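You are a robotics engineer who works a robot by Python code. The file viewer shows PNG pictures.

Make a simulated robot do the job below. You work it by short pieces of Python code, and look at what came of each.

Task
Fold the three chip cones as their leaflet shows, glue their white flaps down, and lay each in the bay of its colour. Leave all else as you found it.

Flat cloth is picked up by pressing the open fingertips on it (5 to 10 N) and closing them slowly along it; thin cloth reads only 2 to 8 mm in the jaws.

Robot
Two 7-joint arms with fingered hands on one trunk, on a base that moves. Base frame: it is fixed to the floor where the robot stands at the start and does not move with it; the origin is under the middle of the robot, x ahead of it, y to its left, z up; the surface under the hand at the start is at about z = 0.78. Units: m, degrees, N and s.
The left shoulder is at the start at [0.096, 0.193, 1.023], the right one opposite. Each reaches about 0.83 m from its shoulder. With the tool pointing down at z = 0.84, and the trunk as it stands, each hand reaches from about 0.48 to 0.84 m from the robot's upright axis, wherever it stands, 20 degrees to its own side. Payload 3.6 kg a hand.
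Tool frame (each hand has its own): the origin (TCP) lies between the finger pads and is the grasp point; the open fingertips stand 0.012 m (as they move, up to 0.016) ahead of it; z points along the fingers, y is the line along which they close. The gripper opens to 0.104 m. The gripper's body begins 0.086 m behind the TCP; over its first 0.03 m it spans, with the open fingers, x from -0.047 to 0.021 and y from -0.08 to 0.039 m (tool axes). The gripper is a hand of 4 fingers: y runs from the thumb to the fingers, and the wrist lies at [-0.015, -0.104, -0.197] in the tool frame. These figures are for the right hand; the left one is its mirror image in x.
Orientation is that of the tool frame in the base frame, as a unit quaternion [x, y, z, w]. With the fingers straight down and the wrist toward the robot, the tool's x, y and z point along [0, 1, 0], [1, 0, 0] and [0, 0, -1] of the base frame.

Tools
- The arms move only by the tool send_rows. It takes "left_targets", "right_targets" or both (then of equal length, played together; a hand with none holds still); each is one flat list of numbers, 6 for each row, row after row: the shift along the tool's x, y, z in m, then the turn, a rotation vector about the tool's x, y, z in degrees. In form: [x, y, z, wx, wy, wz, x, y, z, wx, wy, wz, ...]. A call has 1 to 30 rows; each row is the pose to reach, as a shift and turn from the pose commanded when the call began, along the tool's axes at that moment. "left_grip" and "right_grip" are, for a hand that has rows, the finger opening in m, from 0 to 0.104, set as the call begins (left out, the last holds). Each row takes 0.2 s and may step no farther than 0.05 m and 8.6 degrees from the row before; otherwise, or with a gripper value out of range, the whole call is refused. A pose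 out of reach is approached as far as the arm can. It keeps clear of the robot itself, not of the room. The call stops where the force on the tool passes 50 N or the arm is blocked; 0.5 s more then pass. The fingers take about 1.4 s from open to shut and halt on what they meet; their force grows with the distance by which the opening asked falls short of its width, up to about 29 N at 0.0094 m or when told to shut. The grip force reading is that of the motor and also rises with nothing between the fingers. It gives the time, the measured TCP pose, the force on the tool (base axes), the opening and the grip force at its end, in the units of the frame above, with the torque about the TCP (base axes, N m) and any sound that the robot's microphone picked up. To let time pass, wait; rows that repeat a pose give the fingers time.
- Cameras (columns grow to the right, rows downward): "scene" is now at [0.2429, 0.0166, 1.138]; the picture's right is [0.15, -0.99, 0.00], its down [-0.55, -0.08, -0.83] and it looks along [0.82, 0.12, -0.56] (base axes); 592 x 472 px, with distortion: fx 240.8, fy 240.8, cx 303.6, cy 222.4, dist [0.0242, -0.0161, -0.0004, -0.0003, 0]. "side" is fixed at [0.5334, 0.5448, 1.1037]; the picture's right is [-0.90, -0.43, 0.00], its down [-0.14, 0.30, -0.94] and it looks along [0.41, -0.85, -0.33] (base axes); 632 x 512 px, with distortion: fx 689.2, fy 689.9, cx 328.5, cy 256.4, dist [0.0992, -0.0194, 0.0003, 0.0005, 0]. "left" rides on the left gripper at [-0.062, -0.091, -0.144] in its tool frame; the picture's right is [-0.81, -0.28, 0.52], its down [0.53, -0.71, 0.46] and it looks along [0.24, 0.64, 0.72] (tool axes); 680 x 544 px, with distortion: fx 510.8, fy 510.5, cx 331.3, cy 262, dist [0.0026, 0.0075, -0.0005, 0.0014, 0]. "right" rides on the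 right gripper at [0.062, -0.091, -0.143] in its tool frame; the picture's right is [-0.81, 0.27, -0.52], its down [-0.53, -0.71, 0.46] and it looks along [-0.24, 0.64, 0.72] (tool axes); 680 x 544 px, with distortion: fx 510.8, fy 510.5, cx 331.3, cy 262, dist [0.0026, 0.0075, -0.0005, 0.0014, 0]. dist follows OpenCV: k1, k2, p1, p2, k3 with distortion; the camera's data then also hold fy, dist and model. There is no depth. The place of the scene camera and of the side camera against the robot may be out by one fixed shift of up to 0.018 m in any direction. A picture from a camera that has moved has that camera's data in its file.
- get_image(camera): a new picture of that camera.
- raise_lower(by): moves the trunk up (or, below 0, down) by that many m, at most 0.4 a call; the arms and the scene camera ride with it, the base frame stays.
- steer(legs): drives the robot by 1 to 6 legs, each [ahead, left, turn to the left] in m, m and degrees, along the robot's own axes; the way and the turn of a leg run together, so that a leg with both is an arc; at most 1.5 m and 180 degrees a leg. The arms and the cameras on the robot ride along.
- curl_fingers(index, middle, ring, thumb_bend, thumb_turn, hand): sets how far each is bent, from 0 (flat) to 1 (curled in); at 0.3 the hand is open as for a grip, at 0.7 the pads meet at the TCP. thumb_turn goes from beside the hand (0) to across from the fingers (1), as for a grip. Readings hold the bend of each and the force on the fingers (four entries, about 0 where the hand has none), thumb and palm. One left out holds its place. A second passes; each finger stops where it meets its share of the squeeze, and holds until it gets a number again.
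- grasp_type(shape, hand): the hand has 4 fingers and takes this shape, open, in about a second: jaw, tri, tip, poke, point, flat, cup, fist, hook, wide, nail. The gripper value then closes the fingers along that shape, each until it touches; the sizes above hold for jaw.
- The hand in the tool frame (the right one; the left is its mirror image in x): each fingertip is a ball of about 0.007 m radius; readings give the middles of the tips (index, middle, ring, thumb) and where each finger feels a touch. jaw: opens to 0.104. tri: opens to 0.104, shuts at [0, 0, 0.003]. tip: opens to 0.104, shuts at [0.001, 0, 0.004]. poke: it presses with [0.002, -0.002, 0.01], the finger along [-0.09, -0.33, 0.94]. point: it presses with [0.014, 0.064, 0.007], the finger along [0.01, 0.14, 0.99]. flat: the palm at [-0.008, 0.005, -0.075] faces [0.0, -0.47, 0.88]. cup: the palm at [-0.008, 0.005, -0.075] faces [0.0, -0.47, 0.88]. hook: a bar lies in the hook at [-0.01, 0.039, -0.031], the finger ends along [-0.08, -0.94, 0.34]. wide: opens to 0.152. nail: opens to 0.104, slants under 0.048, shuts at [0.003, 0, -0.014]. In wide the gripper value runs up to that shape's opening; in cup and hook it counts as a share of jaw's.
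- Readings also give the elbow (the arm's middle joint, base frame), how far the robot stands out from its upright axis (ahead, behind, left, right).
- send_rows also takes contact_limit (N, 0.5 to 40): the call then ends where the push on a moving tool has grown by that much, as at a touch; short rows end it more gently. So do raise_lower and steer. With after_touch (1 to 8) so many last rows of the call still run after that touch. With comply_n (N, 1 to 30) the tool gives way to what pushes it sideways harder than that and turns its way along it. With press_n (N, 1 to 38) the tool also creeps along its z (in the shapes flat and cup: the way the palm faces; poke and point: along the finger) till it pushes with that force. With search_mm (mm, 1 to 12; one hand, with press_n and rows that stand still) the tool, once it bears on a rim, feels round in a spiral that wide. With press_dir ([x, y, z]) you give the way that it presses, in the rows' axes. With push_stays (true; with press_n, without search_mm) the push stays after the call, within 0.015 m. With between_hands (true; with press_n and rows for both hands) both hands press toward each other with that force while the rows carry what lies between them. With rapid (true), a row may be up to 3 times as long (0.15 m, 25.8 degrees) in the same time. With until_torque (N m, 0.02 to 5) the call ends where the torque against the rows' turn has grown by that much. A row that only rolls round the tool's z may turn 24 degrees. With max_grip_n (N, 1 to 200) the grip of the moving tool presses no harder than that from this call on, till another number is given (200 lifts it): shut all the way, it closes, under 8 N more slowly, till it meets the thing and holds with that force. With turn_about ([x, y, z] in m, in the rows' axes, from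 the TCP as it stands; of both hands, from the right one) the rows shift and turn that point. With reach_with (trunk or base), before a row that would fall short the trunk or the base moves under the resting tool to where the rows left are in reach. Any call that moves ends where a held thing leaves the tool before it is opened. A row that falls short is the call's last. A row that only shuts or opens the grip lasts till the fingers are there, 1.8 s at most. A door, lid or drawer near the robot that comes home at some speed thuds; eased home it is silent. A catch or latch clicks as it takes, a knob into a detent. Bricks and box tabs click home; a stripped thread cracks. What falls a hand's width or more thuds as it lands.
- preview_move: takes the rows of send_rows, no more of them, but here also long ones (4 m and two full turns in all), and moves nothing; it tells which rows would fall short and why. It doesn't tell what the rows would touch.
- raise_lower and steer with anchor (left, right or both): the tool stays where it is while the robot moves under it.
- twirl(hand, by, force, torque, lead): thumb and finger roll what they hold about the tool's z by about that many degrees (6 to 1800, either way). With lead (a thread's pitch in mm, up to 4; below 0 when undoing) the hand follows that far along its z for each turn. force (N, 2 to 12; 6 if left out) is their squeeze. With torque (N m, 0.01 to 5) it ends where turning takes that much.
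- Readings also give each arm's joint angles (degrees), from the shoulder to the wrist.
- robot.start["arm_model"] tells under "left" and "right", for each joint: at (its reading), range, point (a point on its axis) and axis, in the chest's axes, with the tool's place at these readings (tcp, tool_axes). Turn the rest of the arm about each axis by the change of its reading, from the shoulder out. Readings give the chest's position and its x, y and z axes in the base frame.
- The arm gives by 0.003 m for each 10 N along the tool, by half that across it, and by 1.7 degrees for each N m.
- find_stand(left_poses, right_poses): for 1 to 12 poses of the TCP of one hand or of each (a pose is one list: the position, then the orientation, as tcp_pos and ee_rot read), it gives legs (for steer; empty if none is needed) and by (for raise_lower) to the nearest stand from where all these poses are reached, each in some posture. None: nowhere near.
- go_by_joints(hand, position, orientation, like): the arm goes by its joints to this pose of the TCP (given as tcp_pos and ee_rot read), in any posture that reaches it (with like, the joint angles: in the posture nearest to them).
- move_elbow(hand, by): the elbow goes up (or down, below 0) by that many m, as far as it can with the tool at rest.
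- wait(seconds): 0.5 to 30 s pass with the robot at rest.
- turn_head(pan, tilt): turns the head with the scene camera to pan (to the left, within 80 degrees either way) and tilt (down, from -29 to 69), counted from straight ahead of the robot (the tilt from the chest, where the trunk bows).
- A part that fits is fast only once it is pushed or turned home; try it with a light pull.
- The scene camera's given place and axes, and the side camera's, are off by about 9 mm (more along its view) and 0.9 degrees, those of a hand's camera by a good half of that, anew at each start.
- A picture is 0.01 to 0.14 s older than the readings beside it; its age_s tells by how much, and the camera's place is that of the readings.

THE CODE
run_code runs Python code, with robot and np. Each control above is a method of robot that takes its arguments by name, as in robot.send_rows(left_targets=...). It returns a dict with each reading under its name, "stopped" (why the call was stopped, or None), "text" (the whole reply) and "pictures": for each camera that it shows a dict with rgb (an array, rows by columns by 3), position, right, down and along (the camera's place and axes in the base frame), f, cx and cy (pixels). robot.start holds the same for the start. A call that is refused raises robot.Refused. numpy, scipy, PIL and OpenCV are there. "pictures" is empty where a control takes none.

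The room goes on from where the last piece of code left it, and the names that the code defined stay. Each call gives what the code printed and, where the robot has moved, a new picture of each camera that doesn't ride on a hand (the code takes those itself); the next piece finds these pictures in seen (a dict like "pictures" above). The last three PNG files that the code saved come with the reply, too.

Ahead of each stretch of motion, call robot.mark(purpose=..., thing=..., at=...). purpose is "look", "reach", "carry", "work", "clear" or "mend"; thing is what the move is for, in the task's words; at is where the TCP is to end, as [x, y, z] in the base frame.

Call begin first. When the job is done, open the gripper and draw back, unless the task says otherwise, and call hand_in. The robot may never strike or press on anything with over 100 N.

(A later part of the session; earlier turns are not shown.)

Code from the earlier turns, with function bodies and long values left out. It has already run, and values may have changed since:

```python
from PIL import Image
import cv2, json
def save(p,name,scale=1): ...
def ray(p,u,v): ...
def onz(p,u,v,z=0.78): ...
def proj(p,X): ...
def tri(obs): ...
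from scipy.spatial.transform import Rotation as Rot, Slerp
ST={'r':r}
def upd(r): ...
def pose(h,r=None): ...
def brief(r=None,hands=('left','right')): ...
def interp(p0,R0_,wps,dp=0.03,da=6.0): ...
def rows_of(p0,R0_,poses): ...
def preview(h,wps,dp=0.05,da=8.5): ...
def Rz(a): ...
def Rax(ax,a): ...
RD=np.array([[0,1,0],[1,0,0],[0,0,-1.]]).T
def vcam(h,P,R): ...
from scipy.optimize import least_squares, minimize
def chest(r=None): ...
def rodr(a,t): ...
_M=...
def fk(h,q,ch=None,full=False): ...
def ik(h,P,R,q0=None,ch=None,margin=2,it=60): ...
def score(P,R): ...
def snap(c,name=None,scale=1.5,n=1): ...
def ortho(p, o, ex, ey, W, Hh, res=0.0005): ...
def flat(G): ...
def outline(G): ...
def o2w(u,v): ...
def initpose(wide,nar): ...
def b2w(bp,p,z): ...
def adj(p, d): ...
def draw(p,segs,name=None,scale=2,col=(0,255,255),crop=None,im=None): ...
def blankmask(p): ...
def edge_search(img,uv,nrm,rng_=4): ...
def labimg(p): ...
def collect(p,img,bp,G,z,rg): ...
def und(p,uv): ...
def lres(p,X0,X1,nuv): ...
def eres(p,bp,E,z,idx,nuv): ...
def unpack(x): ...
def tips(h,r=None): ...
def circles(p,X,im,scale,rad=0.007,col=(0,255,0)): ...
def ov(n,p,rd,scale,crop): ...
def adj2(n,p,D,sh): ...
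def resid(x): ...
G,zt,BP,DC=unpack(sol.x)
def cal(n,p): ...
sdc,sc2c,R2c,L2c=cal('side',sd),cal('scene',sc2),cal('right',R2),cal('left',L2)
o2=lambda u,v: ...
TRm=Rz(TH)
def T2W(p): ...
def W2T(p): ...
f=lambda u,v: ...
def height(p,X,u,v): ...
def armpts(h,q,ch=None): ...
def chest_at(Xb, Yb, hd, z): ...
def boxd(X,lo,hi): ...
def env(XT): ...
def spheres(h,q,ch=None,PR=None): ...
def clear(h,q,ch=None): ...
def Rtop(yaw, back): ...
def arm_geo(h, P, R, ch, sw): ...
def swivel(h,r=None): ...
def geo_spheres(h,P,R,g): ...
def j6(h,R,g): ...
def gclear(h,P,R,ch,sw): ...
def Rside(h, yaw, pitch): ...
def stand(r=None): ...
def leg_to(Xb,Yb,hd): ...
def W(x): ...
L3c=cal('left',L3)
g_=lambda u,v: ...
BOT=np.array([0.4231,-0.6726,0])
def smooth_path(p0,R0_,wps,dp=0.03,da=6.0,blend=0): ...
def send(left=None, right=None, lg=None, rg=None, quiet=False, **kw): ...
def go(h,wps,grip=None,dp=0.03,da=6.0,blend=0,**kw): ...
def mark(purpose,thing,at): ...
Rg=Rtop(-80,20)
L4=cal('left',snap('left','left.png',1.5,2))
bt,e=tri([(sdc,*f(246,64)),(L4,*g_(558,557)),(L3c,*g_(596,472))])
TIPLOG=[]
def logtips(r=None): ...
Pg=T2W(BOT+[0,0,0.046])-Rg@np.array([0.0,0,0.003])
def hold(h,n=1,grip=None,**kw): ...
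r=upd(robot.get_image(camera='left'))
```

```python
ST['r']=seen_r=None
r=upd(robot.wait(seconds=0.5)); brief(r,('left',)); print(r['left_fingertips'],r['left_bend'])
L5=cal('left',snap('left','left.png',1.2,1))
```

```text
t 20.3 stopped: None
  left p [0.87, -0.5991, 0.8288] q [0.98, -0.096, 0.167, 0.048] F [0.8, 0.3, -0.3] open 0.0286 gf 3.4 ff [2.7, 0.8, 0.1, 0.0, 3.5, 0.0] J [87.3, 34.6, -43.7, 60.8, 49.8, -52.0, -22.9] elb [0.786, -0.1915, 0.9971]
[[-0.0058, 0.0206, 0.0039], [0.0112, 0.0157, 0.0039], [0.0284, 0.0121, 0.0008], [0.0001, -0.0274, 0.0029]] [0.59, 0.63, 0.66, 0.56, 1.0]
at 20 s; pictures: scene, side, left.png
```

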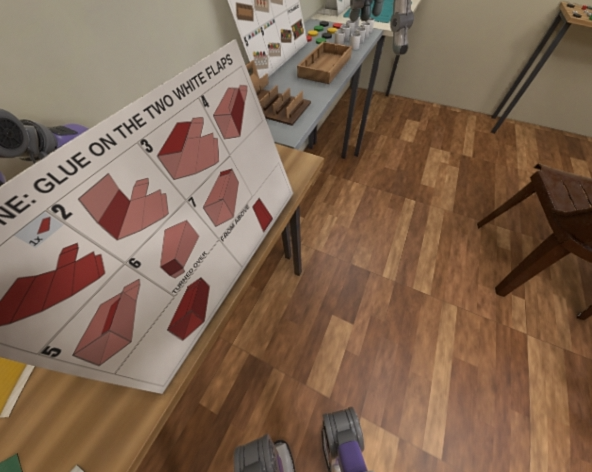

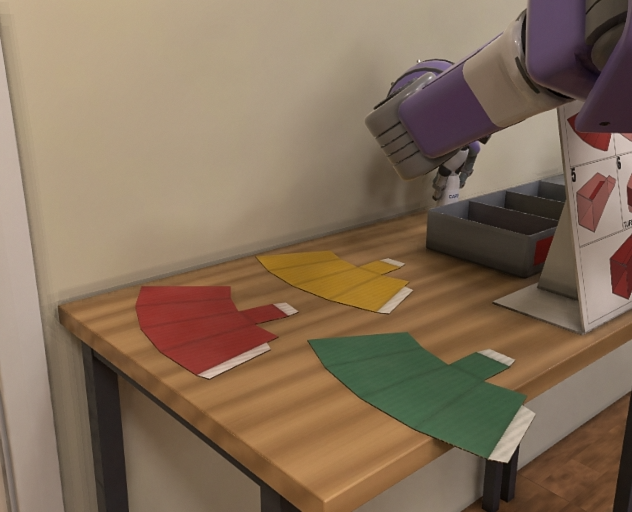

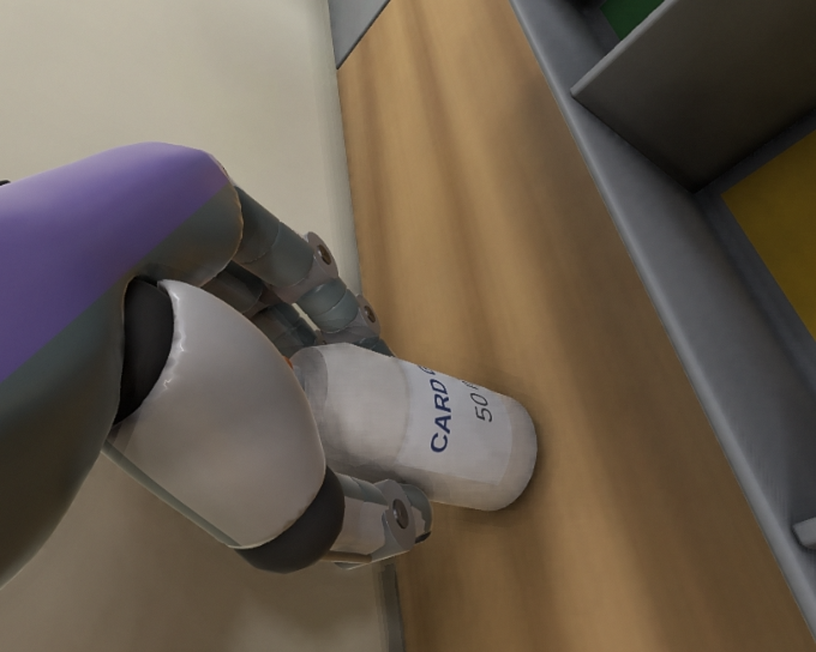

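```python
def Rpron(yaw,pitch=0,roll=0):
    # fingers on top, tool z along yaw (table frame), pitched down by pitch
    return TRm@Rz(yaw)@Rax([0,1,0],pitch)@Rax([1,0,0],roll)@np.array([[0,1,0],[0,0,1],[1,0,0.]]).T
def ikpath(h,wps,ch,q=None,start=None):
    q=np.array(ST['r'][h+'_joint angles'] if q is None else q,float); out=[]; p,R=start or fk(h,q,ch); worst=0
    for w in wps:
        worst=0
        for P_,R_ in interp(p,R,[w],0.04,8):
            q,e,a=ik(h,P_,R_,q,ch); worst=max(worst,e+a*0.003)
        p,R=w[0],w[1]; out.append((q.round().astype(int).tolist(),round(float(worst),3)))
    return out
PARK=np.array([0.075,-0.04,0])
for st in [(-0.40,0.08,-45),(-0.36,0.12,-55),(-0.42,0.0,-35),(-0.34,0.05,-45)]:
  for z in (1.14,1.08):
    ch=chest_at(*st,z); print('---',st,z)
    print(' R',ikpath('right',[(T2W([-0.10,-0.25,0]),Rpron(-10)),(T2W([-0.018,-0.254,0]),Rpron(-10)),(T2W([-0.12,-0.24,0.22]),Rpron(-15)),(T2W([-0.12,-0.24,0.22]),Rpron(40))],ch))
    print(' L',ikpath('left',[(T2W(PARK+[0,0,0.048]),Rtop(-60,0)@Rtop(-80,0).T@Rg),(T2W([0.05,-0.21,0.01]),Rtop(-90,0)),(T2W([0.06,-0.27,0.01]),Rtop(-10,0)),(T2W([0.30,-0.125,0.01]),Rtop(-100,0)),(T2W([0.31,-0.345,0.01]),Rtop(-86,0)),(T2W(PARK+[0,0,0.04]),Rside('left',-55,10))],ch))
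```

```text
--- (-0.4, 0.08, -45) 1.14
 R [([32, 22, -43, 71, -162, -67, -170], 0.038), ([45, 10, -47, 53, -162, -70, -170], 0.038), ([18, 29, -22, 129, -162, -19, -170], 0.052), ([63, 49, -61, 102, -162, -59, -133], 0.022)]
 L [([45, 66, -39, 141, 18, -79, 41], 0.0), ([68, 42, -48, 104, 56, -63, 0], 0.0), ([70, 11, -48, 91, 0, -103, 74], 0.0), ([93, 33, -39, 26, 86, -74, -77], 0.0), ([102, 9, -61, 7, 95, -50, -59], 0.092), ([50, -4, 49, 4, 162, -101, -103], 0.247)]
--- (-0.4, 0.08, -45) 1.08
 R [([30, 27, -38, 92, -162, -54, -170], 0.044), ([43, 18, -44, 79, -162, -53, -170], 0.045), ([24, 27, -17, 141, -162, -5, -170], 0.051), ([66, 52, -52, 112, -162, -49, -128], 0.016)]
 L [([58, 65, -31, 142, 36, -88, 35], 0.029), ([73, 41, -40, 111, 58, -74, 3], 0.001), ([81, 15, -51, 99, 9, -113, 77], 0.0), ([95, 42, -39, 46, 86, -79, -63], 0.0), ([113, 8, -54, 5, 85, -56, -57], 0.065), ([58, -5, 51, 4, 162, -106, -103], 0.302)]
--- (-0.36, 0.12, -55) 1.14
 R [([38, 22, -51, 69, -162, -68, -170], 0.014), ([48, 10, -54, 52, -162, -69, -170], 0.014), ([24, 30, -28, 125, -162, -22, -170], 0.026), ([75, 44, -71, 92, -162, -67, -127], 0.0)]
 L [([41, 63, -35, 142, 17, -89, 47], 0.028), ([60, 46, -42, 111, 49, -65, 11], 0.0), ([66, 13, -43, 94, -3, -109, 77], 0.0), ([73, 51, -32, 58, 88, -69, -58], 0.0), ([102, 14, -51, 5, 84, -51, -56], 0.054), ([49, -8, 61, 4, 162, -107, -107], 0.254)]
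--- (-0.36, 0.12, -55) 1.08
 R [([37, 28, -46, 89, -162, -55, -170], 0.019), ([48, 18, -50, 76, -162, -54, -170], 0.022), ([29, 27, -24, 136, -162, -8, -170], 0.026), ([79, 48, -64, 103, -162, -58, -122], 0.0)]
 L [([54, 57, -23, 142, 35, -105, 37], 0.063), ([62, 40, -27, 119, 49, -82, 8], 0.035), ([64, -5, -21, 102, -29, -113, 50], 0.0), ([72, 38, 5, 68, 60, -94, -55], 0.0), ([111, 15, -15, 8, 46, -60, -53], 0.026), ([57, -9, 63, 4, 162, -113, -108], 0.31)]
--- (-0.42, 0.0, -35) 1.14
 R [([23, 19, -38, 76, -162, -69, -170], 0.077), ([38, 10, -42, 58, -162, -71, -170], 0.076), ([8, 28, -17, 137, -162, -17, -170], 0.097), ([45, 52, -48, 117, -162, -47, -145], 0.07)]
 L [([44, 71, -37, 139, 24, -66, 34], 0.0), ([69, 42, -49, 105, 62, -63, -9], 0.0), ([67, 13, -50, 98, 2, -102, 70], 0.0), ([102, 22, -42, 5, 85, -76, -93], 0.018), ([102, 3, -58, 5, 91, -53, -65], 0.095), ([49, 3, 34, 4, 162, -97, -91], 0.247)]
--- (-0.42, 0.0, -35) 1.08
 R [([21, 26, -33, 98, -162, -54, -170], 0.085), ([35, 18, -38, 85, -162, -52, -170], 0.084), ([17, 28, -16, 142, -162, -12, -170], 0.096), ([48, 54, -40, 128, -160, -37, -142], 0.068)]
 L [([55, 74, -30, 142, 40, -72, 30], 0.017), ([75, 42, -43, 112, 64, -73, -5], 0.0), ([78, 14, -50, 105, 8, -112, 71], 0.0), ([104, 31, -40, 28, 84, -83, -77], 0.0), ([109, 10, -57, 20, 83, -59, -53], 0.067), ([-1, -11, 12, 139, -4, -22, 86], 0.034)]
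--- (-0.34, 0.05, -45) 1.14
 R [([22, 27, -42, 81, -162, -69, -170], 0.049), ([34, 18, -46, 69, -162, -67, -170], 0.05), ([3, 34, -15, 138, -162, -24, -170], 0.061), ([52, 58, -56, 114, -162, -58, -138], 0.03)]
 L [([38, 58, -32, 142, 20, -87, 35], 0.058), ([55, 40, -39, 119, 46, -71, 5], 0.03), ([58, 6, -43, 104, -13, -111, 69], 0.0), ([70, 46, -29, 67, 83, -74, -57], 0.0), ([98, 12, -44, 19, 72, -55, -50], 0.021), ([-19, -7, -3, 131, -90, -25, 170], 0.002)]
--- (-0.34, 0.05, -45) 1.08
 R [([19, 33, -35, 100, -162, -57, -170], 0.055), ([33, 25, -42, 91, -162, -53, -170], 0.056), ([11, 33, -15, 142, -162, -22, -170], 0.061), ([51, 60, -43, 125, -162, -49, -131], 0.035)]
 L [([54, 49, -19, 142, 39, -109, 25], 0.092), ([54, 25, -20, 126, 43, -95, -3], 0.065), ([56, -12, -27, 111, -36, -113, 43], 0.0), ([71, 30, 6, 76, 57, -100, -57], 0.0), ([102, 9, -8, 27, 38, -70, -48], 0.0), ([-19, -21, 1, 142, -79, -12, 152], 0.009)]
at 20 s; pictures: none, as the robot has not moved
```

```python
def sp1(a,p,q):
    p=p-a*(a@p);q=q-a*(a@q); return np.arctan2(a@np.cross(p,q),p@q)
def sp2(a1,a2,p,q):
    # rot(a1,t1) rot(a2,t2) p = q
    c=a1@a2; al=(c*(a2@p)-a1@q)/(c*c-1); be=(c*(a1@q)-a2@p)/(c*c-1); x=np.cross(a1,a2)
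    g=np.sqrt(max(0,(p@p-al*al-be*be-2*al*be*c)/(x@x)))
    return [(sp1(a1,z,q),sp1(a2,p,z)) for z in (al*a1+be*a2+g*x,al*a1+be*a2-g*x)]
def dec3(ax,R):
    out=[]
    for t1,t2 in sp2(ax[0],ax[1],ax[2],R@ax[2]):
        M=(rodr(ax[0],t1)@rodr(ax[1],t2)).T@R; v=np.cross(ax[2],ax[1]); out.append((t1,t2,sp1(ax[2],v,M@v)))
    return np.degrees(out)
def frame2(u,v):
    u=u/np.linalg.norm(u); v=v-u*(u@v); v/=np.linalg.norm(v); return np.array([u,v,np.cross(u,v)]).T
def wrapto(q,rg): 
    m=rg.mean(-1); return (q-m+180)%360-180+m
def aik(h,P,R,ch,sw):
    m=_M[h]; g=arm_geo(h,P,R,ch,sw)
    if g is None: return []
    cp,cR=ch; S,E,Wp=[cR.T@(x-cp) for x in g]; s0,e0,w0=m['pt'][1],m['pt'][3],m['pt'][5]; a=m['ax'][3]
    u=w0-e0; v=s0-e0; t0=sp1(a,u,v); L=np.linalg.norm(Wp-S)
    ph=np.arccos(np.clip((u@u+v@v-L*L)/(2*np.linalg.norm(u)*np.linalg.norm(v)),-1,1)); t4=t0-np.sign(t0)*ph
    R4=rodr(a,t4); w1=e0+R4@u
    Rs=frame2(Wp-S,E-S)@frame2(w1-s0,e0-s0).T
    Rw=(Rs@R4).T@cR.T@R@m['T'].T; out=[]
    for sh in dec3(m['ax'][:3],Rs):
        for wr in dec3(m['ax'][4:],Rw):
            q=wrapto(m['at']+np.r_[sh,np.degrees(t4),wr],m['rg']); out.append((q,float(np.minimum(q-m['rg'][:,0],m['rg'][:,1]-q).min())))
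    return out
def postures(h,P,R,ch,sws=(0,20,40,60,80),mm=0):
    return [(sw,q.round().astype(int).tolist(),round(mg)) for sw in sws for q,mg in aik(h,P,R,ch,sw) if mg>mm]
P,R=pose('left'); print(postures('left',P,R,chest(),(55,)),ST['r']['left_joint angles'])
for st in [(-0.42,0.10,-45),(-0.5,0.0,-30)]:
    ch=chest_at(*st,1.14); print('---',st)
    for nm,h,P,R in [('pick','right',T2W([-0.018,-0.254,0]),Rpron(-10)),('air30','right',T2W([-0.12,-0.24,0.22]),Rpron(st[2]+30)),('air90','right',T2W([-0.12,-0.24,0.22]),Rpron(st[2]+90)),
        ('side','left',T2W(PARK+[0,0,0.04]),Rside('left',-55,10)),('park','left',T2W(PARK+[0,0,0.048]),Rtop(-80,20))]:
        print(nm); [print('   ',x) for x in postures(h,P,R,ch)]
```

```text
[(55, [87, 35, -43, 62, 50, -52, -23], 58), (55, [87, 35, -43, 62, -130, 52, 157], 15)] [87.3, 34.6, -43.7, 60.8, 49.8, -52.0, -22.9]
--- (-0.42, 0.1, -45)
pick
    (0, [38, -3, -18, 54, -15, 65, 17], 20)
    (20, [42, 5, -36, 54, 7, 65, 6], 28)
    (40, [48, 11, -55, 54, 29, 67, -3], 34)
    (60, [56, 15, -74, 54, -131, -73, 169], 3)
    (60, [56, 15, -74, 54, 49, 73, -11], 38)
    (80, [65, 15, -95, 54, -112, -81, 164], 8)
    (80, [65, 15, -95, 54, 68, 81, -16], 34)
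air30
    (0, [14, 4, -13, 126, 143, -22, -135], 18)
    (0, [14, 4, -13, 126, -37, 22, 45], 18)
    (20, [19, 20, -25, 126, -159, -19, 172], 0)
    (20, [19, 20, -25, 126, 21, 19, -8], 18)
    (40, [30, 34, -40, 126, -121, -31, 139], 18)
    (40, [30, 34, -40, 126, 59, 31, -41], 18)
    (60, [47, 45, -61, 126, -104, -49, 128], 18)
    (60, [47, 45, -61, 126, 76, 49, -52], 18)
    (80, [71, 50, -90, 126, -94, -67, 125], 18)
    (80, [71, 50, -90, 126, 86, 67, -55], 18)
air90
    (0, [45, 1, 5, 91, 127, -84, -74], 24)
    (0, [45, 1, 5, 91, -53, 84, 106], 24)
    (20, [46, 15, -10, 91, 143, -73, -84], 21)
    (20, [46, 15, -10, 91, -37, 73, 96], 38)
    (40, [50, 28, -27, 91, 161, -66, -98], 3)
    (40, [50, 28, -27, 91, -19, 66, 82], 49)
    (60, [60, 39, -47, 91, 1, 64, 66], 51)
    (80, [76, 46, -72, 91, -158, -67, -130], 6)
    (80, [76, 46, -72, 91, 22, 67, 50], 48)
side
    (0, [1, 2, -3, 123, -67, -34, 152], 20)
    (0, [1, 2, -3, 123, 113, 34, -28], 21)
    (20, [3, 18, -14, 123, -67, -50, 162], 10)
    (20, [3, 18, -14, 123, 113, 50, -18], 21)
    (40, [10, 34, -28, 123, -63, -67, 171], 1)
    (40, [10, 34, -28, 123, 117, 67, -9], 21)
    (60, [24, 48, -48, 123, 123, 83, 1], 21)
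    (80, [48, 56, -78, 123, -49, -97, -168], 4)
    (80, [48, 56, -78, 123, 131, 97, 12], 18)
park
    (0, [32, 1, 18, 133, 21, -96, -50], 11)
    (0, [32, 1, 18, 133, -159, 96, 130], 5)
    (20, [28, 18, 9, 133, 29, -88, -32], 11)
    (20, [28, 18, 9, 133, -151, 88, 148], 11)
    (40, [26, 36, 1, 133, 33, -79, -16], 11)
    (40, [26, 36, 1, 133, -147, 79, 164], 8)
    (60, [28, 54, -10, 133, 35, -68, 0], 11)
    (80, [42, 70, -31, 133, 34, -57, 18], 11)
    (80, [42, 70, -31, 133, -146, 57, -162], 10)
--- (-0.5, 0.0, -30)
pick
    (0, [37, -4, -24, 55, 4, 63, -4], 19)
    (20, [42, 4, -42, 55, -154, -65, 165], 7)
    (20, [42, 4, -42, 55, 26, 65, -15], 27)
    (40, [49, 10, -61, 55, -134, -71, 157], 15)
    (40, [49, 10, -61, 55, 46, 71, -23], 33)
    (60, [57, 12, -80, 55, -115, -79, 152], 20)
    (60, [57, 12, -80, 55, 65, 79, -28], 35)
    (80, [66, 12, -100, 55, -97, -88, 149], 23)
    (80, [66, 12, -100, 55, 83, 88, -31], 27)
air30
    (0, [14, 4, -16, 126, 147, -20, -141], 17)
    (0, [14, 4, -16, 126, -33, 20, 39], 18)
    (20, [20, 20, -27, 126, -152, -20, 164], 8)
    (20, [20, 20, -27, 126, 28, 20, -16], 18)
    (40, [31, 34, -43, 126, -118, -33, 135], 18)
    (40, [31, 34, -43, 126, 62, 33, -45], 18)
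    (60, [49, 45, -65, 126, -102, -50, 125], 18)
    (60, [49, 45, -65, 126, 78, 50, -55], 18)
    (80, [74, 48, -93, 126, -93, -69, 122], 18)
    (80, [74, 48, -93, 126, 87, 69, -58], 18)
air90
    (0, [44, 1, 3, 92, 126, -82, -74], 24)
    (0, [44, 1, 3, 92, -54, 82, 106], 24)
    (20, [45, 15, -12, 92, 142, -72, -85], 22)
    (20, [45, 15, -12, 92, -38, 72, 95], 38)
    (40, [50, 28, -28, 92, 161, -65, -99], 3)
    (40, [50, 28, -28, 92, -19, 65, 81], 50)
    (60, [60, 39, -48, 92, 2, 62, 65], 52)
    (80, [76, 45, -73, 92, -158, -65, -132], 6)
    (80, [76, 45, -73, 92, 22, 65, 48], 50)
side
    (0, [13, -3, 12, 115, -1, -17, 85], 20)
    (20, [11, 13, 0, 115, -38, -23, 134], 29)
    (20, [11, 13, 0, 115, 142, 23, -46], 22)
    (40, [13, 29, -12, 115, -50, -36, 160], 12)
    (40, [13, 29, -12, 115, 130, 36, -20], 29)
    (60, [20, 44, -28, 115, 128, 49, -4], 29)
    (80, [37, 57, -53, 115, -50, -63, -171], 1)
    (80, [37, 57, -53, 115, 130, 63, 9], 29)
park
    (0, [45, 6, 18, 115, 31, -97, -62], 18)
    (0, [45, 6, 18, 115, -149, 97, 118], 15)
    (20, [41, 21, 7, 115, 41, -87, -48], 28)
    (20, [41, 21, 7, 115, -139, 87, 132], 25)
    (40, [41, 38, -4, 115, 49, -74, -36], 29)
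    (40, [41, 38, -4, 115, -131, 74, 144], 28)
    (60, [45, 53, -19, 115, 55, -60, -24], 29)
    (60, [45, 53, -19, 115, -125, 60, 156], 16)
    (80, [63, 67, -46, 115, 57, -46, -12], 29)
    (80, [63, 67, -46, 115, -123, 46, 168], 4)
at 20 s; pictures: none, as the robot has not moved
```

```python
def drive_check(leg,hands=('left','right'),n=12,qs=None):
    s=stand(); z=chest()[0][2]; th=np.radians(leg[2]); o={h:{} for h in hands}
    for t in np.linspace(0,1,n):
        a=th*t; V=np.array([[np.sin(a),-(1-np.cos(a))],[1-np.cos(a),np.sin(a)]])/th if abs(th)>1e-4 else np.eye(2)*t
        d=Rz(s[2])[:2,:2]@V@np.array(leg[:2]); ch=chest_at(s[0]+d[0],s[1]+d[1],s[2]+np.degrees(a),z)
        for h in hands:
            for k,v in clear(h,(qs or {}).get(h,ST['r'][h+'_joint angles']),ch).items(): o[h][k]=min(o[h].get(k,9),v)
    return o
P,R=pose('left'); Pgrab,Rgrab=P.copy(),R.copy()
Pc=T2W([0.33,-0.42,0.17]); WST=(-0.48,0.04,-35)
ps=smooth_path(P,R,[(P+[0,0,0.03],R,2),(P+[0,0,0.12],R),(Pc,R)],blend=2)
print([round(float(gclear('left',p,R_,chest(),45)[0]),3) for p,R_ in ps])
qc=max(aik('left',Pc,R,chest(),50),key=lambda x:x[1])[0]; print(qc.round(),drive_check(leg_to(*WST),qs={'left':qc}))
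mark('carry','glue bottle',T2W(PARK+[0,0,0.048]))
r=send(left=ps); print(r['left_fingertips'],drive_check(leg_to(*WST)))
L5=cal('left',snap('left','left.png',1.2,1))
```

```text
[0.039, 0.039, 0.039, 0.04, 0.043, 0.05, 0.06, 0.07, 0.081, 0.091, 0.101, 0.096, 0.093, 0.098]
[ 34.  58.  22. 123.  62. -82. -18.] {'left': {'table': 0.134, 'wall': 0.137, 'leaf': 0.099, 'tray': 0.198, 'leg': 0.168}, 'right': {'table': 0.409, 'wall': 0.549, 'leaf': 0.207, 'tray': 0.421, 'leg': 0.583}}
t 23.5 stopped: None
  left p [0.8712, -0.3302, 0.9482] q [0.98, -0.095, 0.168, 0.048] F [-0.6, 0.8, -0.8] open 0.0273 gf 4.6 ff [3.8, 1.4, 0.1, 0.0, 5.1, 0.0] J [59.1, 101.8, -34.1, 123.0, 75.0, -38.7, 0.9] elb [0.8521, 0.0794, 1.1811]
  > left joints allow a turn about the tool's z of: [190.0, -90.0]
[[-0.0061, 0.022, 0.004], [0.0112, 0.0157, 0.0039], [0.0279, 0.0119, -0.0002], [0.0013, -0.0262, 0.0029]] {'left': {'table': 0.226, 'wall': 0.138, 'leaf': 0.098, 'tray': 0.197, 'leg': 0.267}, 'right': {'table': 0.409, 'wall': 0.549, 'leaf': 0.208, 'tray': 0.422, 'leg': 0.583}}
at 23 s; pictures: scene, side, left.png
```

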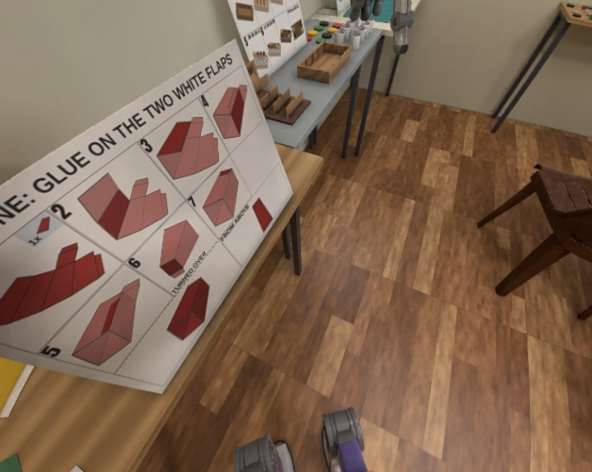

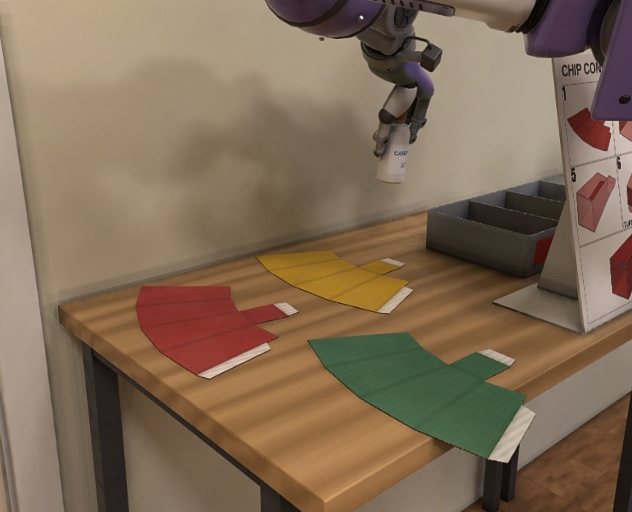

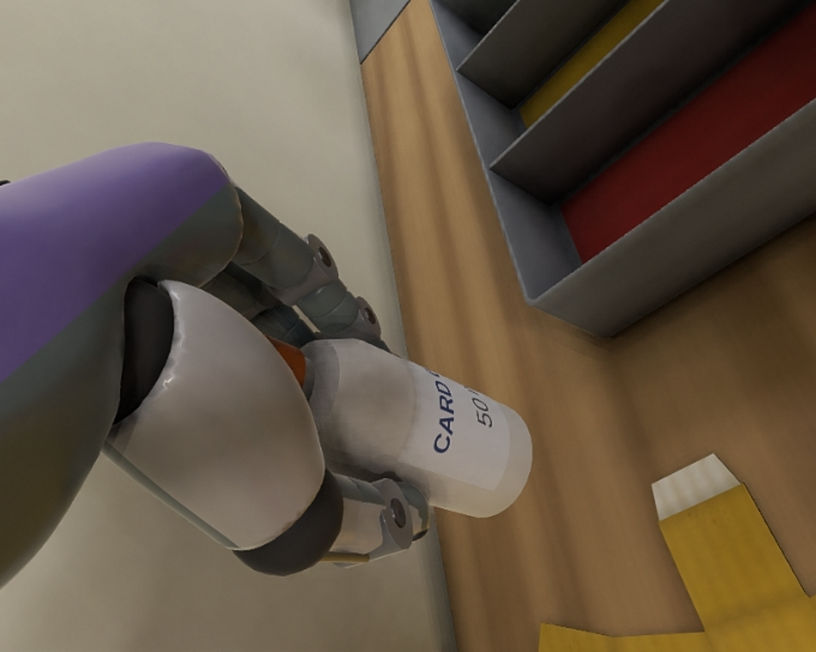

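```python
mark('carry','glue bottle',T2W(PARK+[0,0,0.048]))
r=upd(robot.steer(legs=[leg_to(*WST)])); brief(); print(stand(),W2T(r['left_tcp_pos']),r['left_fingertips'])
r=upd(robot.turn_head(pan=5,tilt=40))
def shots(cs=('scene','side','left','right'),n=2): return {c:cal(c,snap(c,None,1,n)) for c in cs}
def cropat(p,X,half,out=600,im=None,scale=None):
    uv=proj(p,X)[0]; z=(np.array(X)-p['position'])@p['along']; hw=half*p['f']/z; s=out/(2*hw)
    q=dict(p); M=np.array([[s,0,out/2-s*uv[0]],[0,s,out/2-s*uv[1]]])
    q['rgb']=cv2.warpAffine(p['rgb'],M,(out,out),flags=cv2.INTER_CUBIC)
    q.update(f=p['f']*s,fy=p['fy']*s,cx=s*p['cx']+M[0,2],cy=s*p['cy']+M[1,2]); return q
def sheet(ims,name='a.png',cols=2):
    ims=[x['rgb'] if isinstance(x,dict) else x for x in ims]
    while len(ims)%cols: ims.append(np.zeros_like(ims[0]))
    Image.fromarray(np.vstack([np.hstack(ims[i:i+cols]) for i in range(0,len(ims),cols)])).save(name)
V=shots(); P,R=pose('left'); C=[cropat(V[c],P,0.07) for c in ('scene','side','left')]; sheet(C,cols=3)
```

```text
t 26.3 stopped: None
  left p [0.8688, 0.2127, 0.9495] q [0.984, 0.033, 0.173, 0.022] F [0.2, 0.5, -1.4] open 0.0273 gf 5.4 ff [3.7, 1.3, 0.0, 0.0, 5.1, 0.0] J [59.1, 101.6, -33.9, 122.8, 75.2, -39.1, 0.7] elb [0.7423, 0.6004, 1.1801]
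  right p [0.398, -0.1847, 1.1015] q [0.957, 0.292, 0.0, -0.001] F [0.4, 0.9, -0.2] open 0.1037 gf 0.1 ff [0.0, 0.1, 0.0, 0.0, 0.0, 0.0] J [116.4, 51.9, -50.5, 108.9, -111.7, 101.7, -133.9] elb [0.092, -0.0901, 1.1285]
[ -0.4744   0.0369 -35.    ] [0.1299 0.0856 0.1705] [[-0.0061, 0.022, 0.004], [0.0112, 0.0157, 0.0039], [0.0279, 0.0119, -0.0002], [0.0013, -0.0262, 0.0029]]
at 28 s; pictures: scene, side, a.png
```

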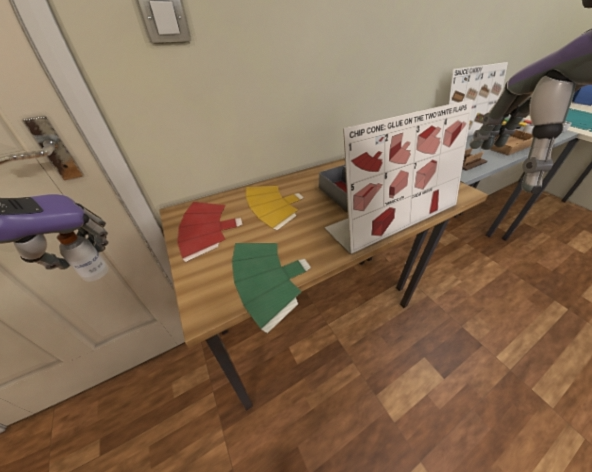

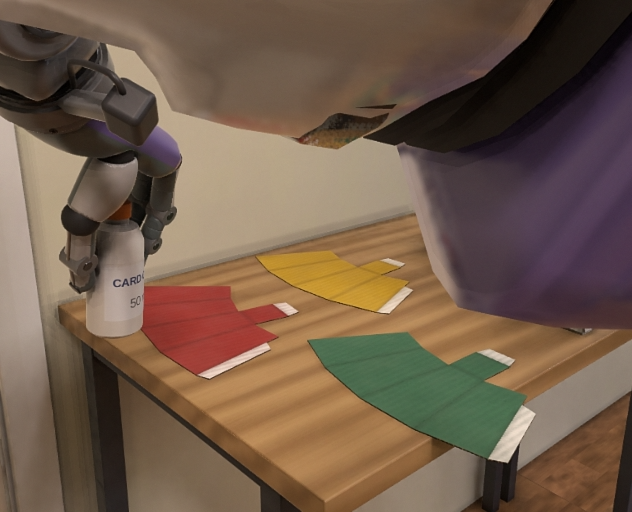

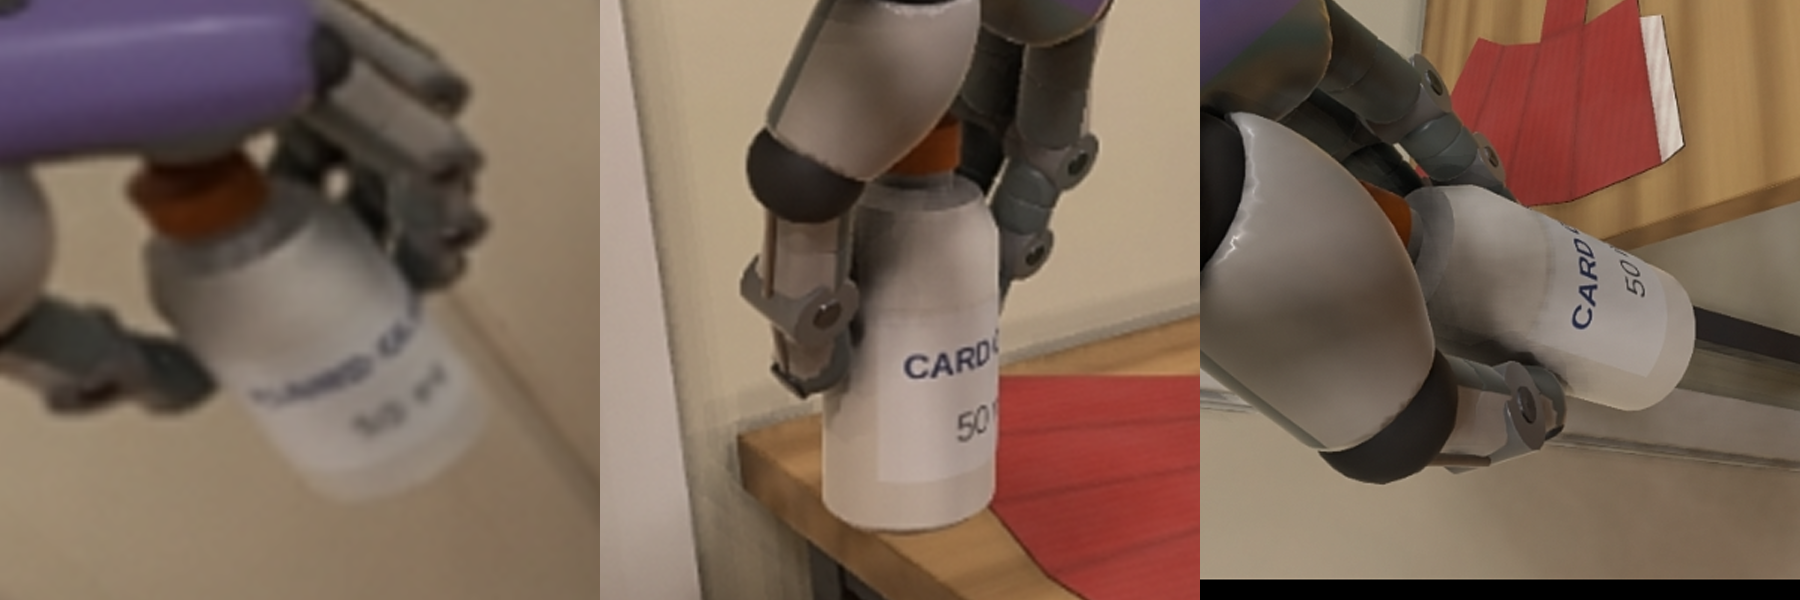

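```python
def bprof(rb):
    H=np.array([0,0.001,0.003,0.058,0.066,0.072,0.075,0.0755,0.080,0.0805,0.090,0.095,0.116]);Rr=np.array([rb-.003,rb-.001,rb,rb,rb-.001,rb-.0035,0.012,0.009,0.009,0.0105,0.0105,0.0048,0.0015])
    hs=np.unique(np.r_[H,np.linspace(0,0.116,120)]); return hs,np.interp(hs,H,Rr)
def bsil(p,uv,b0,ax,rb=0.0185):
    hs,rs=bprof(rb); o,d=ray(p,*uv); t=np.linspace(-0.08,0.08,400)+((b0+ax*0.05-o)@d); X=o+t[:,None]*d-b0
    h=X@ax; rr=np.linalg.norm(X-h[:,None]*ax,axis=1); hc=np.clip(h,0,0.116); dr=rr-np.interp(hc,hs,rs); dh=np.maximum(-h,h-0.116)
    return np.where(dh>0,np.hypot(dh,np.maximum(dr,0)),np.maximum(dr,dh)).min()
def bdraw(p,b0,ax,rb=0.0185,im=None):
    F=frame2(ax,np.array([0.3,0.9,0.1])); hs,rs=bprof(rb); segs=[]; a=np.linspace(0,2*np.pi,25)
    for h in (0.003,0.058,0.0805,0.09,0.116):
        c=b0+ax*h+np.interp(h,hs,rs)*(np.outer(np.cos(a),F[:,1])+np.outer(np.sin(a),F[:,2])); segs+=list(zip(c[:-1],c[1:]))
    return draw(p,segs+[(b0,b0+ax*0.116)],scale=1,im=im)
def bfit(obs,b0,ax,rb=None):
    F=frame2(ax,np.array([0.3,0.9,0.1]))
    def un(x):
        a=ax+F[:,1]*x[3]+F[:,2]*x[4]; return b0+x[:3],a/np.linalg.norm(a),rb or x[5]
    s=least_squares(lambda x:np.r_[[bsil(p,uv,*un(x))*1000 for p,uv in obs],x[:3]*20,x[3:5],(x[5]-0.0185)*100],np.r_[np.zeros(5),0.0185],diff_step=None,x_scale=[.001]*3+[.02,.02,.001]); print(s.fun.round(1)); return un(s.x)
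ob=[(C[1],(u-600,v)) for u,v in [(823,420),(823,490),(999,260),(998,380),(996,480),(905,530),(958,145)]]+[(C[2],(u-1200,v)) for u,v in [(1540,207),(1620,245),(1670,272),(1570,396),(1610,406),(1695,320),(1680,380)]]+[(C[0],uv) for uv in [(420,300),(465,375),(225,395),(275,460),(165,315),(420,485)]]
b0,bax,rb=bfit(ob,P-[0,0,0.05],np.array([0,0,1.])); print(W2T(b0),bax@TRm,rb,'tool',(b0-P)@R,bax@R)
sheet([bdraw(c,b0,bax,rb) for c in C],cols=3)
```

```text
[ 0.4  0.7 -0.3 -0.2 -0.2  1.2 -1.1  1.3  1.2  0.4 -0.6 -0.8 -1.2 -1.7  0.4 -1.3  0.2  1.4 -0.6  0.3 -0.   0.1  0.1 -0.1  0.1  0.1]
[0.1281 0.088  0.1228] [-0.0834 -0.0582  0.9948] 0.01904597878522593 tool [-0.0167 -0.0055  0.0442] [ 0.2431  0.0729 -0.9673]
at 28 s; pictures: a.png
```

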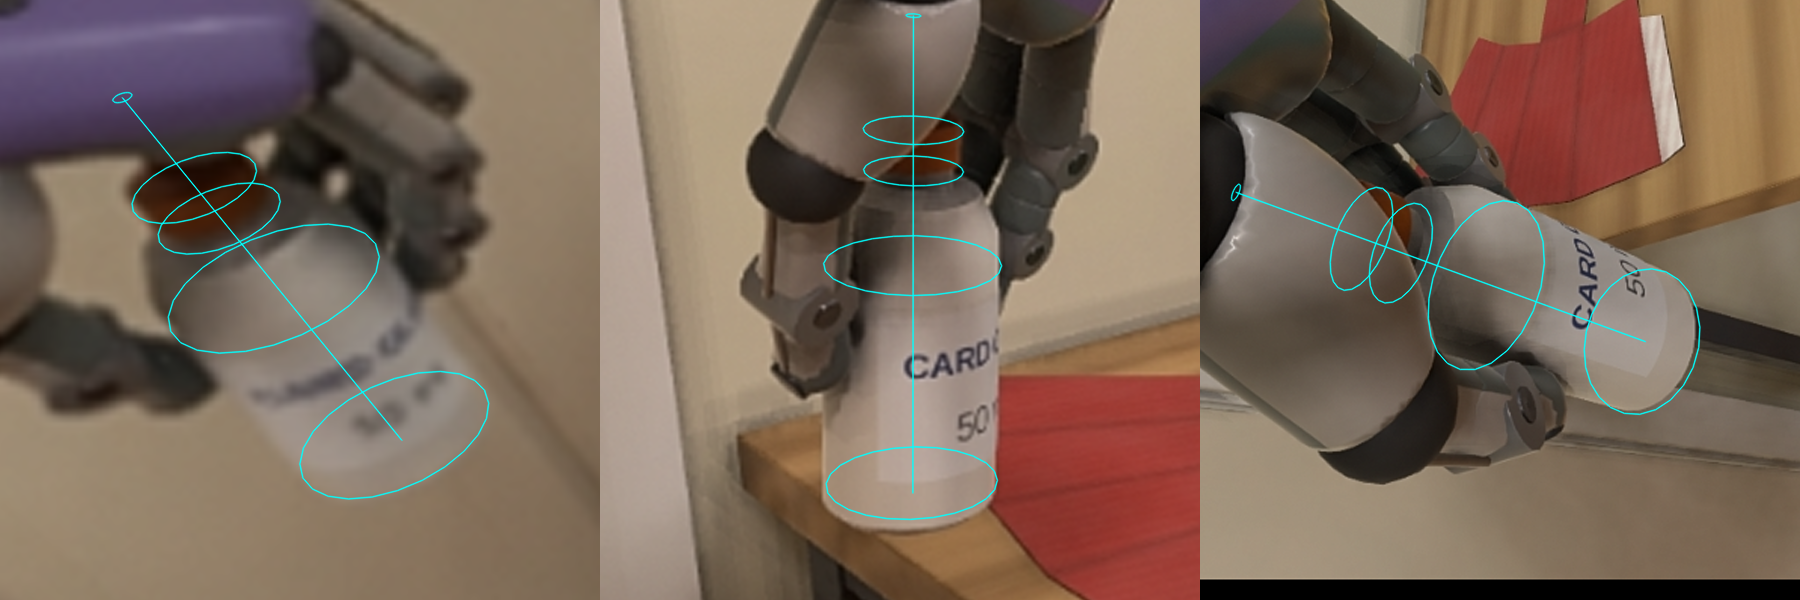

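```python
def align(a,b):
    a=a/np.linalg.norm(a);b=b/np.linalg.norm(b); c=np.cross(a,b); s=np.linalg.norm(c)
    return np.eye(3) if s<1e-9 else rodr(c/s,np.arctan2(s,a@b))
P,R=pose('left'); bt0=(b0-P)@R; Rn=align(bax,np.array([0,0,1.]))@R
Pp=T2W(PARK)-Rn@bt0
mark('carry','glue bottle',Pp)
r=go('left',[(Pp+[0,0,0.05],Rn),(Pp+[0,0,0.008],Rn,3)],blend=1)
r=go('left',[(Pp-[0,0,0.005],Rn)],dp=0.002,contact_limit=2.0)
print(W2T(pose('left')[0]+pose('left')[1]@bt0))
V=shots(); P,R=pose('left'); C=[cropat(V[c],P,0.07) for c in ('scene','side','left')]; sheet([bdraw(c,T2W(PARK),np.array([0,0,1.])) for c in C],cols=3)
```

```text
t 29.7 stopped: None
  left p [0.776, 0.1134, 0.8332] q [0.991, 0.037, 0.124, 0.035] F [0.2, -0.6, -0.9] open 0.0273 gf 4.9 ff [3.7, 1.2, 0.0, 0.1, 5.0, 0.0] J [55.6, 66.1, -35.8, 123.4, 42.2, -57.9, 16.7] elb [0.7648, 0.5177, 1.0106]
  > left joints allow a turn about the tool's z of: [210.0, -160.0]
t 31.4 stopped: stopped in row 6 (left hand): the force on the tool changed by as much as was asked; the commanded pose now lies on the row's line, as far along as the tool got
  left p [0.7783, 0.1127, 0.8284] q [0.991, 0.035, 0.123, 0.033] F [0.1, 0.5, 0.5] open 0.0273 gf 5.1 ff [3.9, 1.6, 0.0, 0.0, 5.3, 0.0] J [55.3, 66.0, -36.1, 122.6, 42.2, -56.9, 15.9] elb [0.7618, 0.5156, 1.0056]
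  > left joints allow a turn about the tool's z of: [200.0, -160.0]
  > stopped in row 6 (left hand): the force on the tool changed by as much as was asked; the commanded pose now lies on the row's line, as far along as the tool got
[ 0.0757 -0.0407  0.0022]
at 31 s; pictures: scene, side, a.png
```

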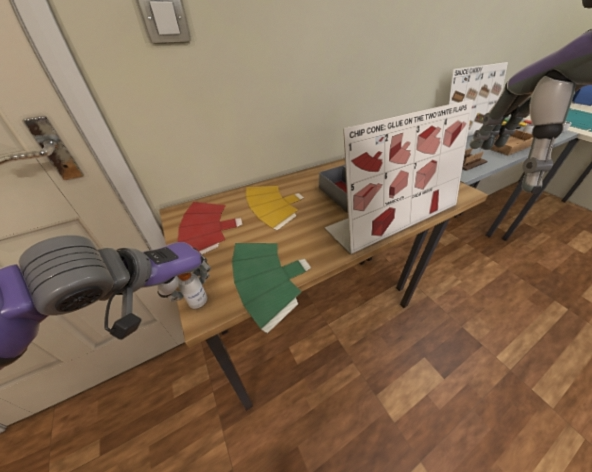

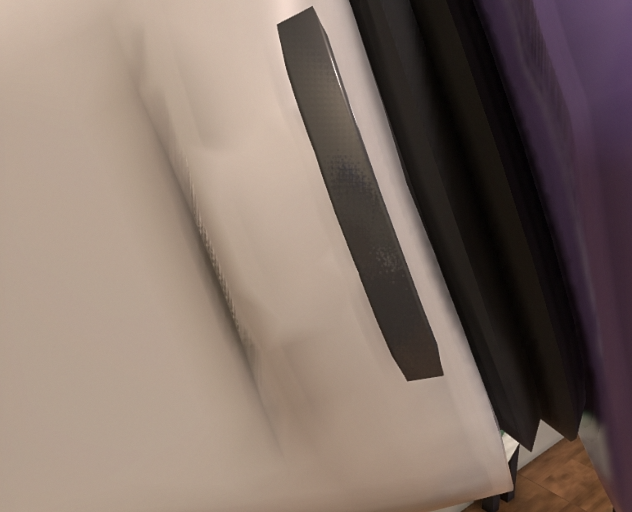

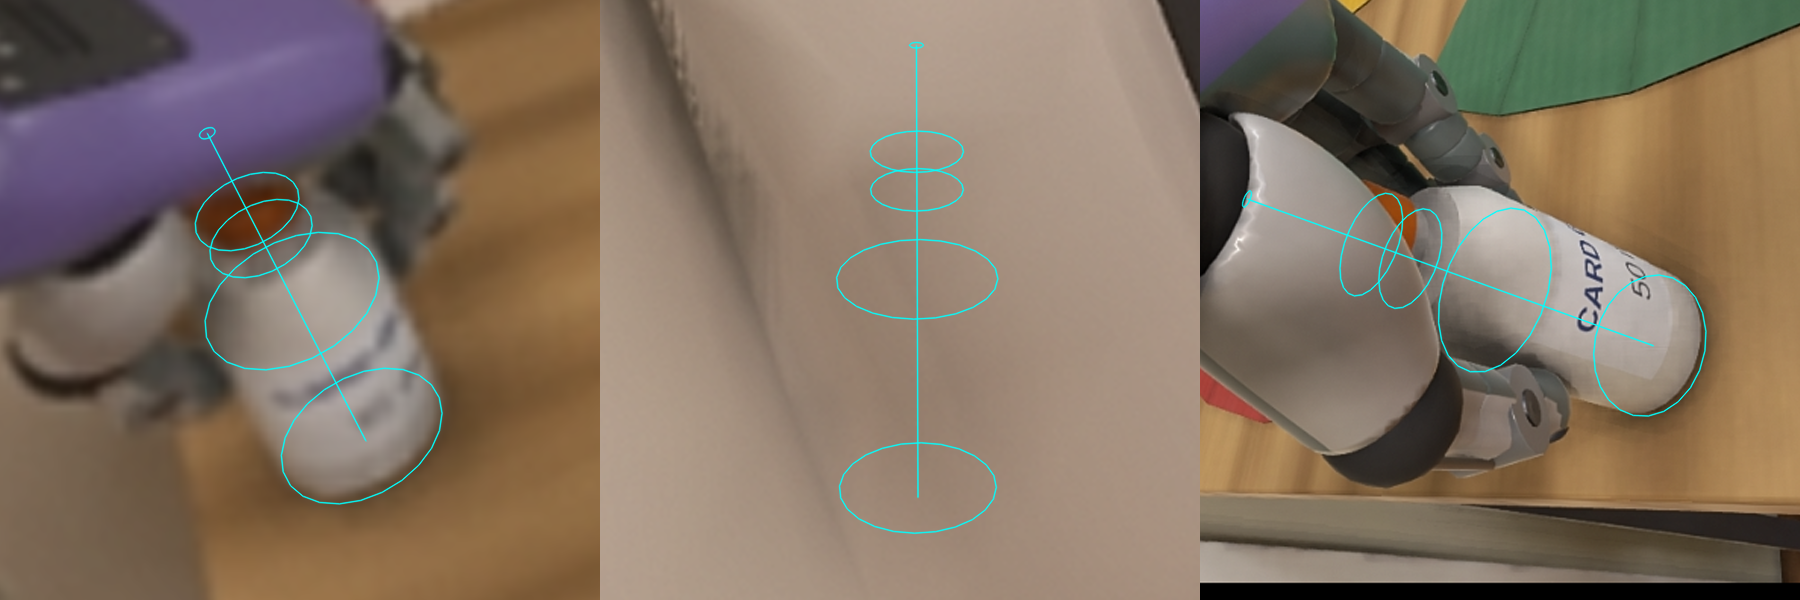

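```python
def best_q(h,P,R,sw,qref,ch=None):
    c=[(np.abs(q-qref).sum(),q) for q,mg in aik(h,P,R,ch or chest(),sw) if mg>1]
    return min(c,key=lambda x:x[0])[1] if c else None
def jpath(h,q1,n,Pend=None,Rend=None):
    q0=np.array(ST['r'][h+'_joint angles']); P0,R0_=pose(h); f0=fk(h,q0); f1=fk(h,q1); out=[]; qs=[]
    for t in np.linspace(0,1,n+1)[1:]:
        s=0.5*t+0.5*(3*t*t-2*t**3); q=q0+(q1-q0)*s; P,R=fk(h,q); qs.append(q)
        out.append((P+(P0-f0[0])*(1-s)+((Pend-f1[0])*s if Pend is not None else 0),R))
    if Rend is not None: out[-1]=(out[-1][0],Rend)
    return out,qs
def steps(h,ps):
    al=[pose(h)]+ps
    return round(max(np.linalg.norm(a[0]-b[0]) for a,b in zip(al,al[1:])),3),round(max(np.degrees(Rot.from_matrix(a[1].T@b[1]).magnitude()) for a,b in zip(al,al[1:])),1)
def kframe(X,Y,yaw): return T2W([X,Y,0.001]),TRm@Rz(yaw)
def kflat(k): return np.array([BP[k][0],BP[k][1],zt]),Rz(np.degrees(BP[k][2]))
PICK=kframe(-0.040,-0.245,-10)
Ppre=PICK[0]+PICK[1]@np.array([-0.07,0.007,0]);Rpre=Rpron(-10)
q1=best_q('right',Ppre,Rpre,35,np.array([40,10,-40,60,10,60,0])); print(q1)
psR,qs=jpath('right',q1,24,Ppre,Rpre); print(steps('right',psR))
for (p,_),q in list(zip(psR,qs))[::3]: print(W2T(p),clear('right',q))
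print(robot.preview_move(right_targets=rows_of(*pose('right'),psR))['text'])
def dragpose(K,h=0.0): return K[0]+K[1]@np.array([0.105,-0.005,0.0108+h]),K[1]@RD
P,R=pose('left'); Pd,Rd=dragpose(kflat('green'),0.006)
psL=smooth_path(P,R,[(P,R,3),(P+[0,0,0.095],R),(Pd+[0,0,0.11],Rd),(Pd+[0,0,0.02],Rd),(Pd,Rd,2)],blend=1,dp=0.025)
print(len(psL),robot.preview_move(left_targets=rows_of(P,R,psL))['text'])
```

```text
[ 34.8094  20.5372 -55.3312  77.4089  37.1282  67.5028 -23.2428]
(np.float64(0.034), np.float64(15.5))
[-0.162  -0.4382  0.3043] {'table': 0.395, 'wall': 0.602, 'leaf': 0.236, 'tray': 0.427, 'leg': 0.555}
[-0.1556 -0.3657  0.2448] {'table': 0.318, 'wall': 0.587, 'leaf': 0.199, 'tray': 0.37, 'leg': 0.483}
[-0.1624 -0.2739  0.2072] {'table': 0.246, 'wall': 0.587, 'leaf': 0.185, 'tray': 0.345, 'leg': 0.389}
[-0.1674 -0.2004  0.2085] {'table': 0.206, 'wall': 0.553, 'leaf': 0.164, 'tray': 0.339, 'leg': 0.315}
[-0.1511 -0.1757  0.2203] {'table': 0.159, 'wall': 0.544, 'leaf': 0.125, 'tray': 0.279, 'leg': 0.279}
[-0.1196 -0.1923  0.1976] {'table': 0.098, 'wall': 0.575, 'leaf': 0.146, 'tray': 0.317, 'leg': 0.25}
[-0.098  -0.2171  0.1299] {'table': 0.134, 'wall': 0.602, 'leaf': 0.212, 'tray': 0.377, 'leg': 0.23}
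[-0.099  -0.2272  0.0465] {'table': 0.143, 'wall': 0.623, 'leaf': 0.233, 'tray': 0.405, 'leg': 0.223}
right hand would fall short: row 16, 17, 18, 19, 20, 21, 22, 23, 24 (row 16: joint 4 at its end (1 is at the shoulder); short by 0.007 m and 138.0 degrees; another posture of the arm reaches the last pose; with reach_with the robot looks for a place from which the rows are in reach)
right fingertips at the last pose, as now bent (base frame): [[0.54, 0.012, 0.836], [0.533, -0.003, 0.837], [0.52, -0.016, 0.837], [0.536, 0.007, 0.719]]
21 every row is in reach
left fingertips at the last pose, as now bent (base frame): [[0.663, -0.061, 0.792], [0.681, -0.062, 0.792], [0.698, -0.065, 0.796], [0.687, -0.02, 0.793]]
at 31 s; pictures: scene, side
```

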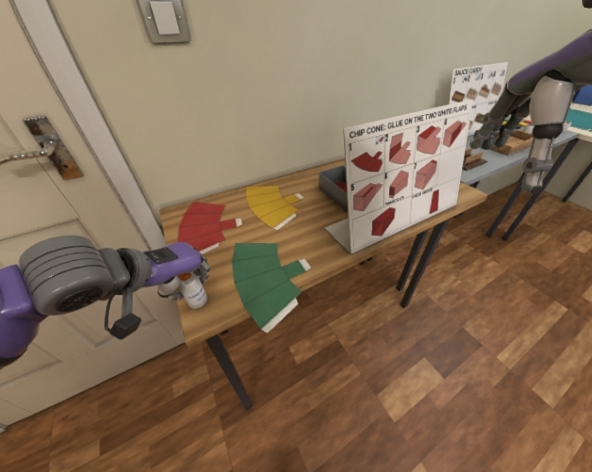

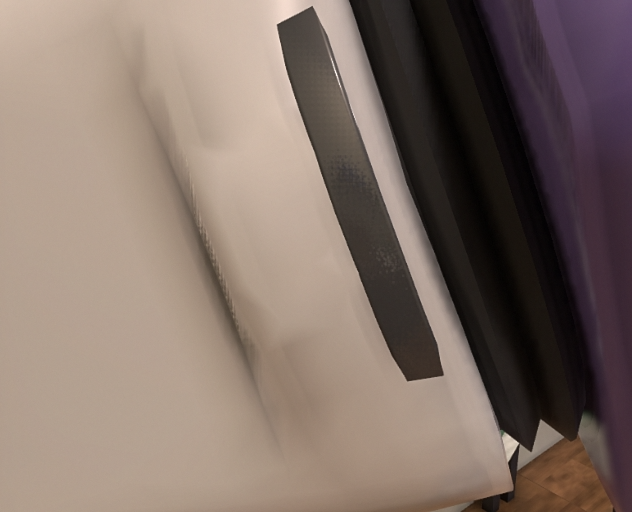

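```python
def quat(R): return [float(x) for x in Rot.from_matrix(R).as_quat()]
mark('reach','green chip cone',Ppre)
r=upd(robot.go_by_joints(hand='right',position=W(Ppre),orientation=quat(Rpre),like=[float(x) for x in q1])); brief()
P,R=pose('left')
mark('clear','glue bottle',P+[0,0,0.095])
r=hold('left',1,0.066,max_grip_n=200)
mark('reach','green chip cone',Pd)
P,R=pose('left')
psL=smooth_path(P,R,[(P+[0,0,0.095],R),(Pd+[0,0,0.12],Rd),(Pd+[0,0,0.02],Rd),(Pd,Rd,2)],blend=1,dp=0.025)
r=send(left=psL); print(W2T(tips('left')),r['left_fingertips'])
V=shots(); save(V['left'],'left.png'); save(V['right'],'right.png')
```

```text
Traceback (most recent call last):
  File "code33", line 4, in <module>
    r=upd(robot.go_by_joints(hand='right',position=W(Ppre),orientation=quat(Rpre),like=[float(x) for x in q1])); brief()
          ~~~~~~~~~~~~~~~~~~^^^^^^^^^^^^^^^^^^^^^^^^^^^^^^^^^^^^^^^^^^^^^^^^^^^^^^^^^^^^^^^^^^^^^^^^^^^^^^^^^^
Refused: it found no way there; nothing moved
at 31 s; pictures: scene, side
```

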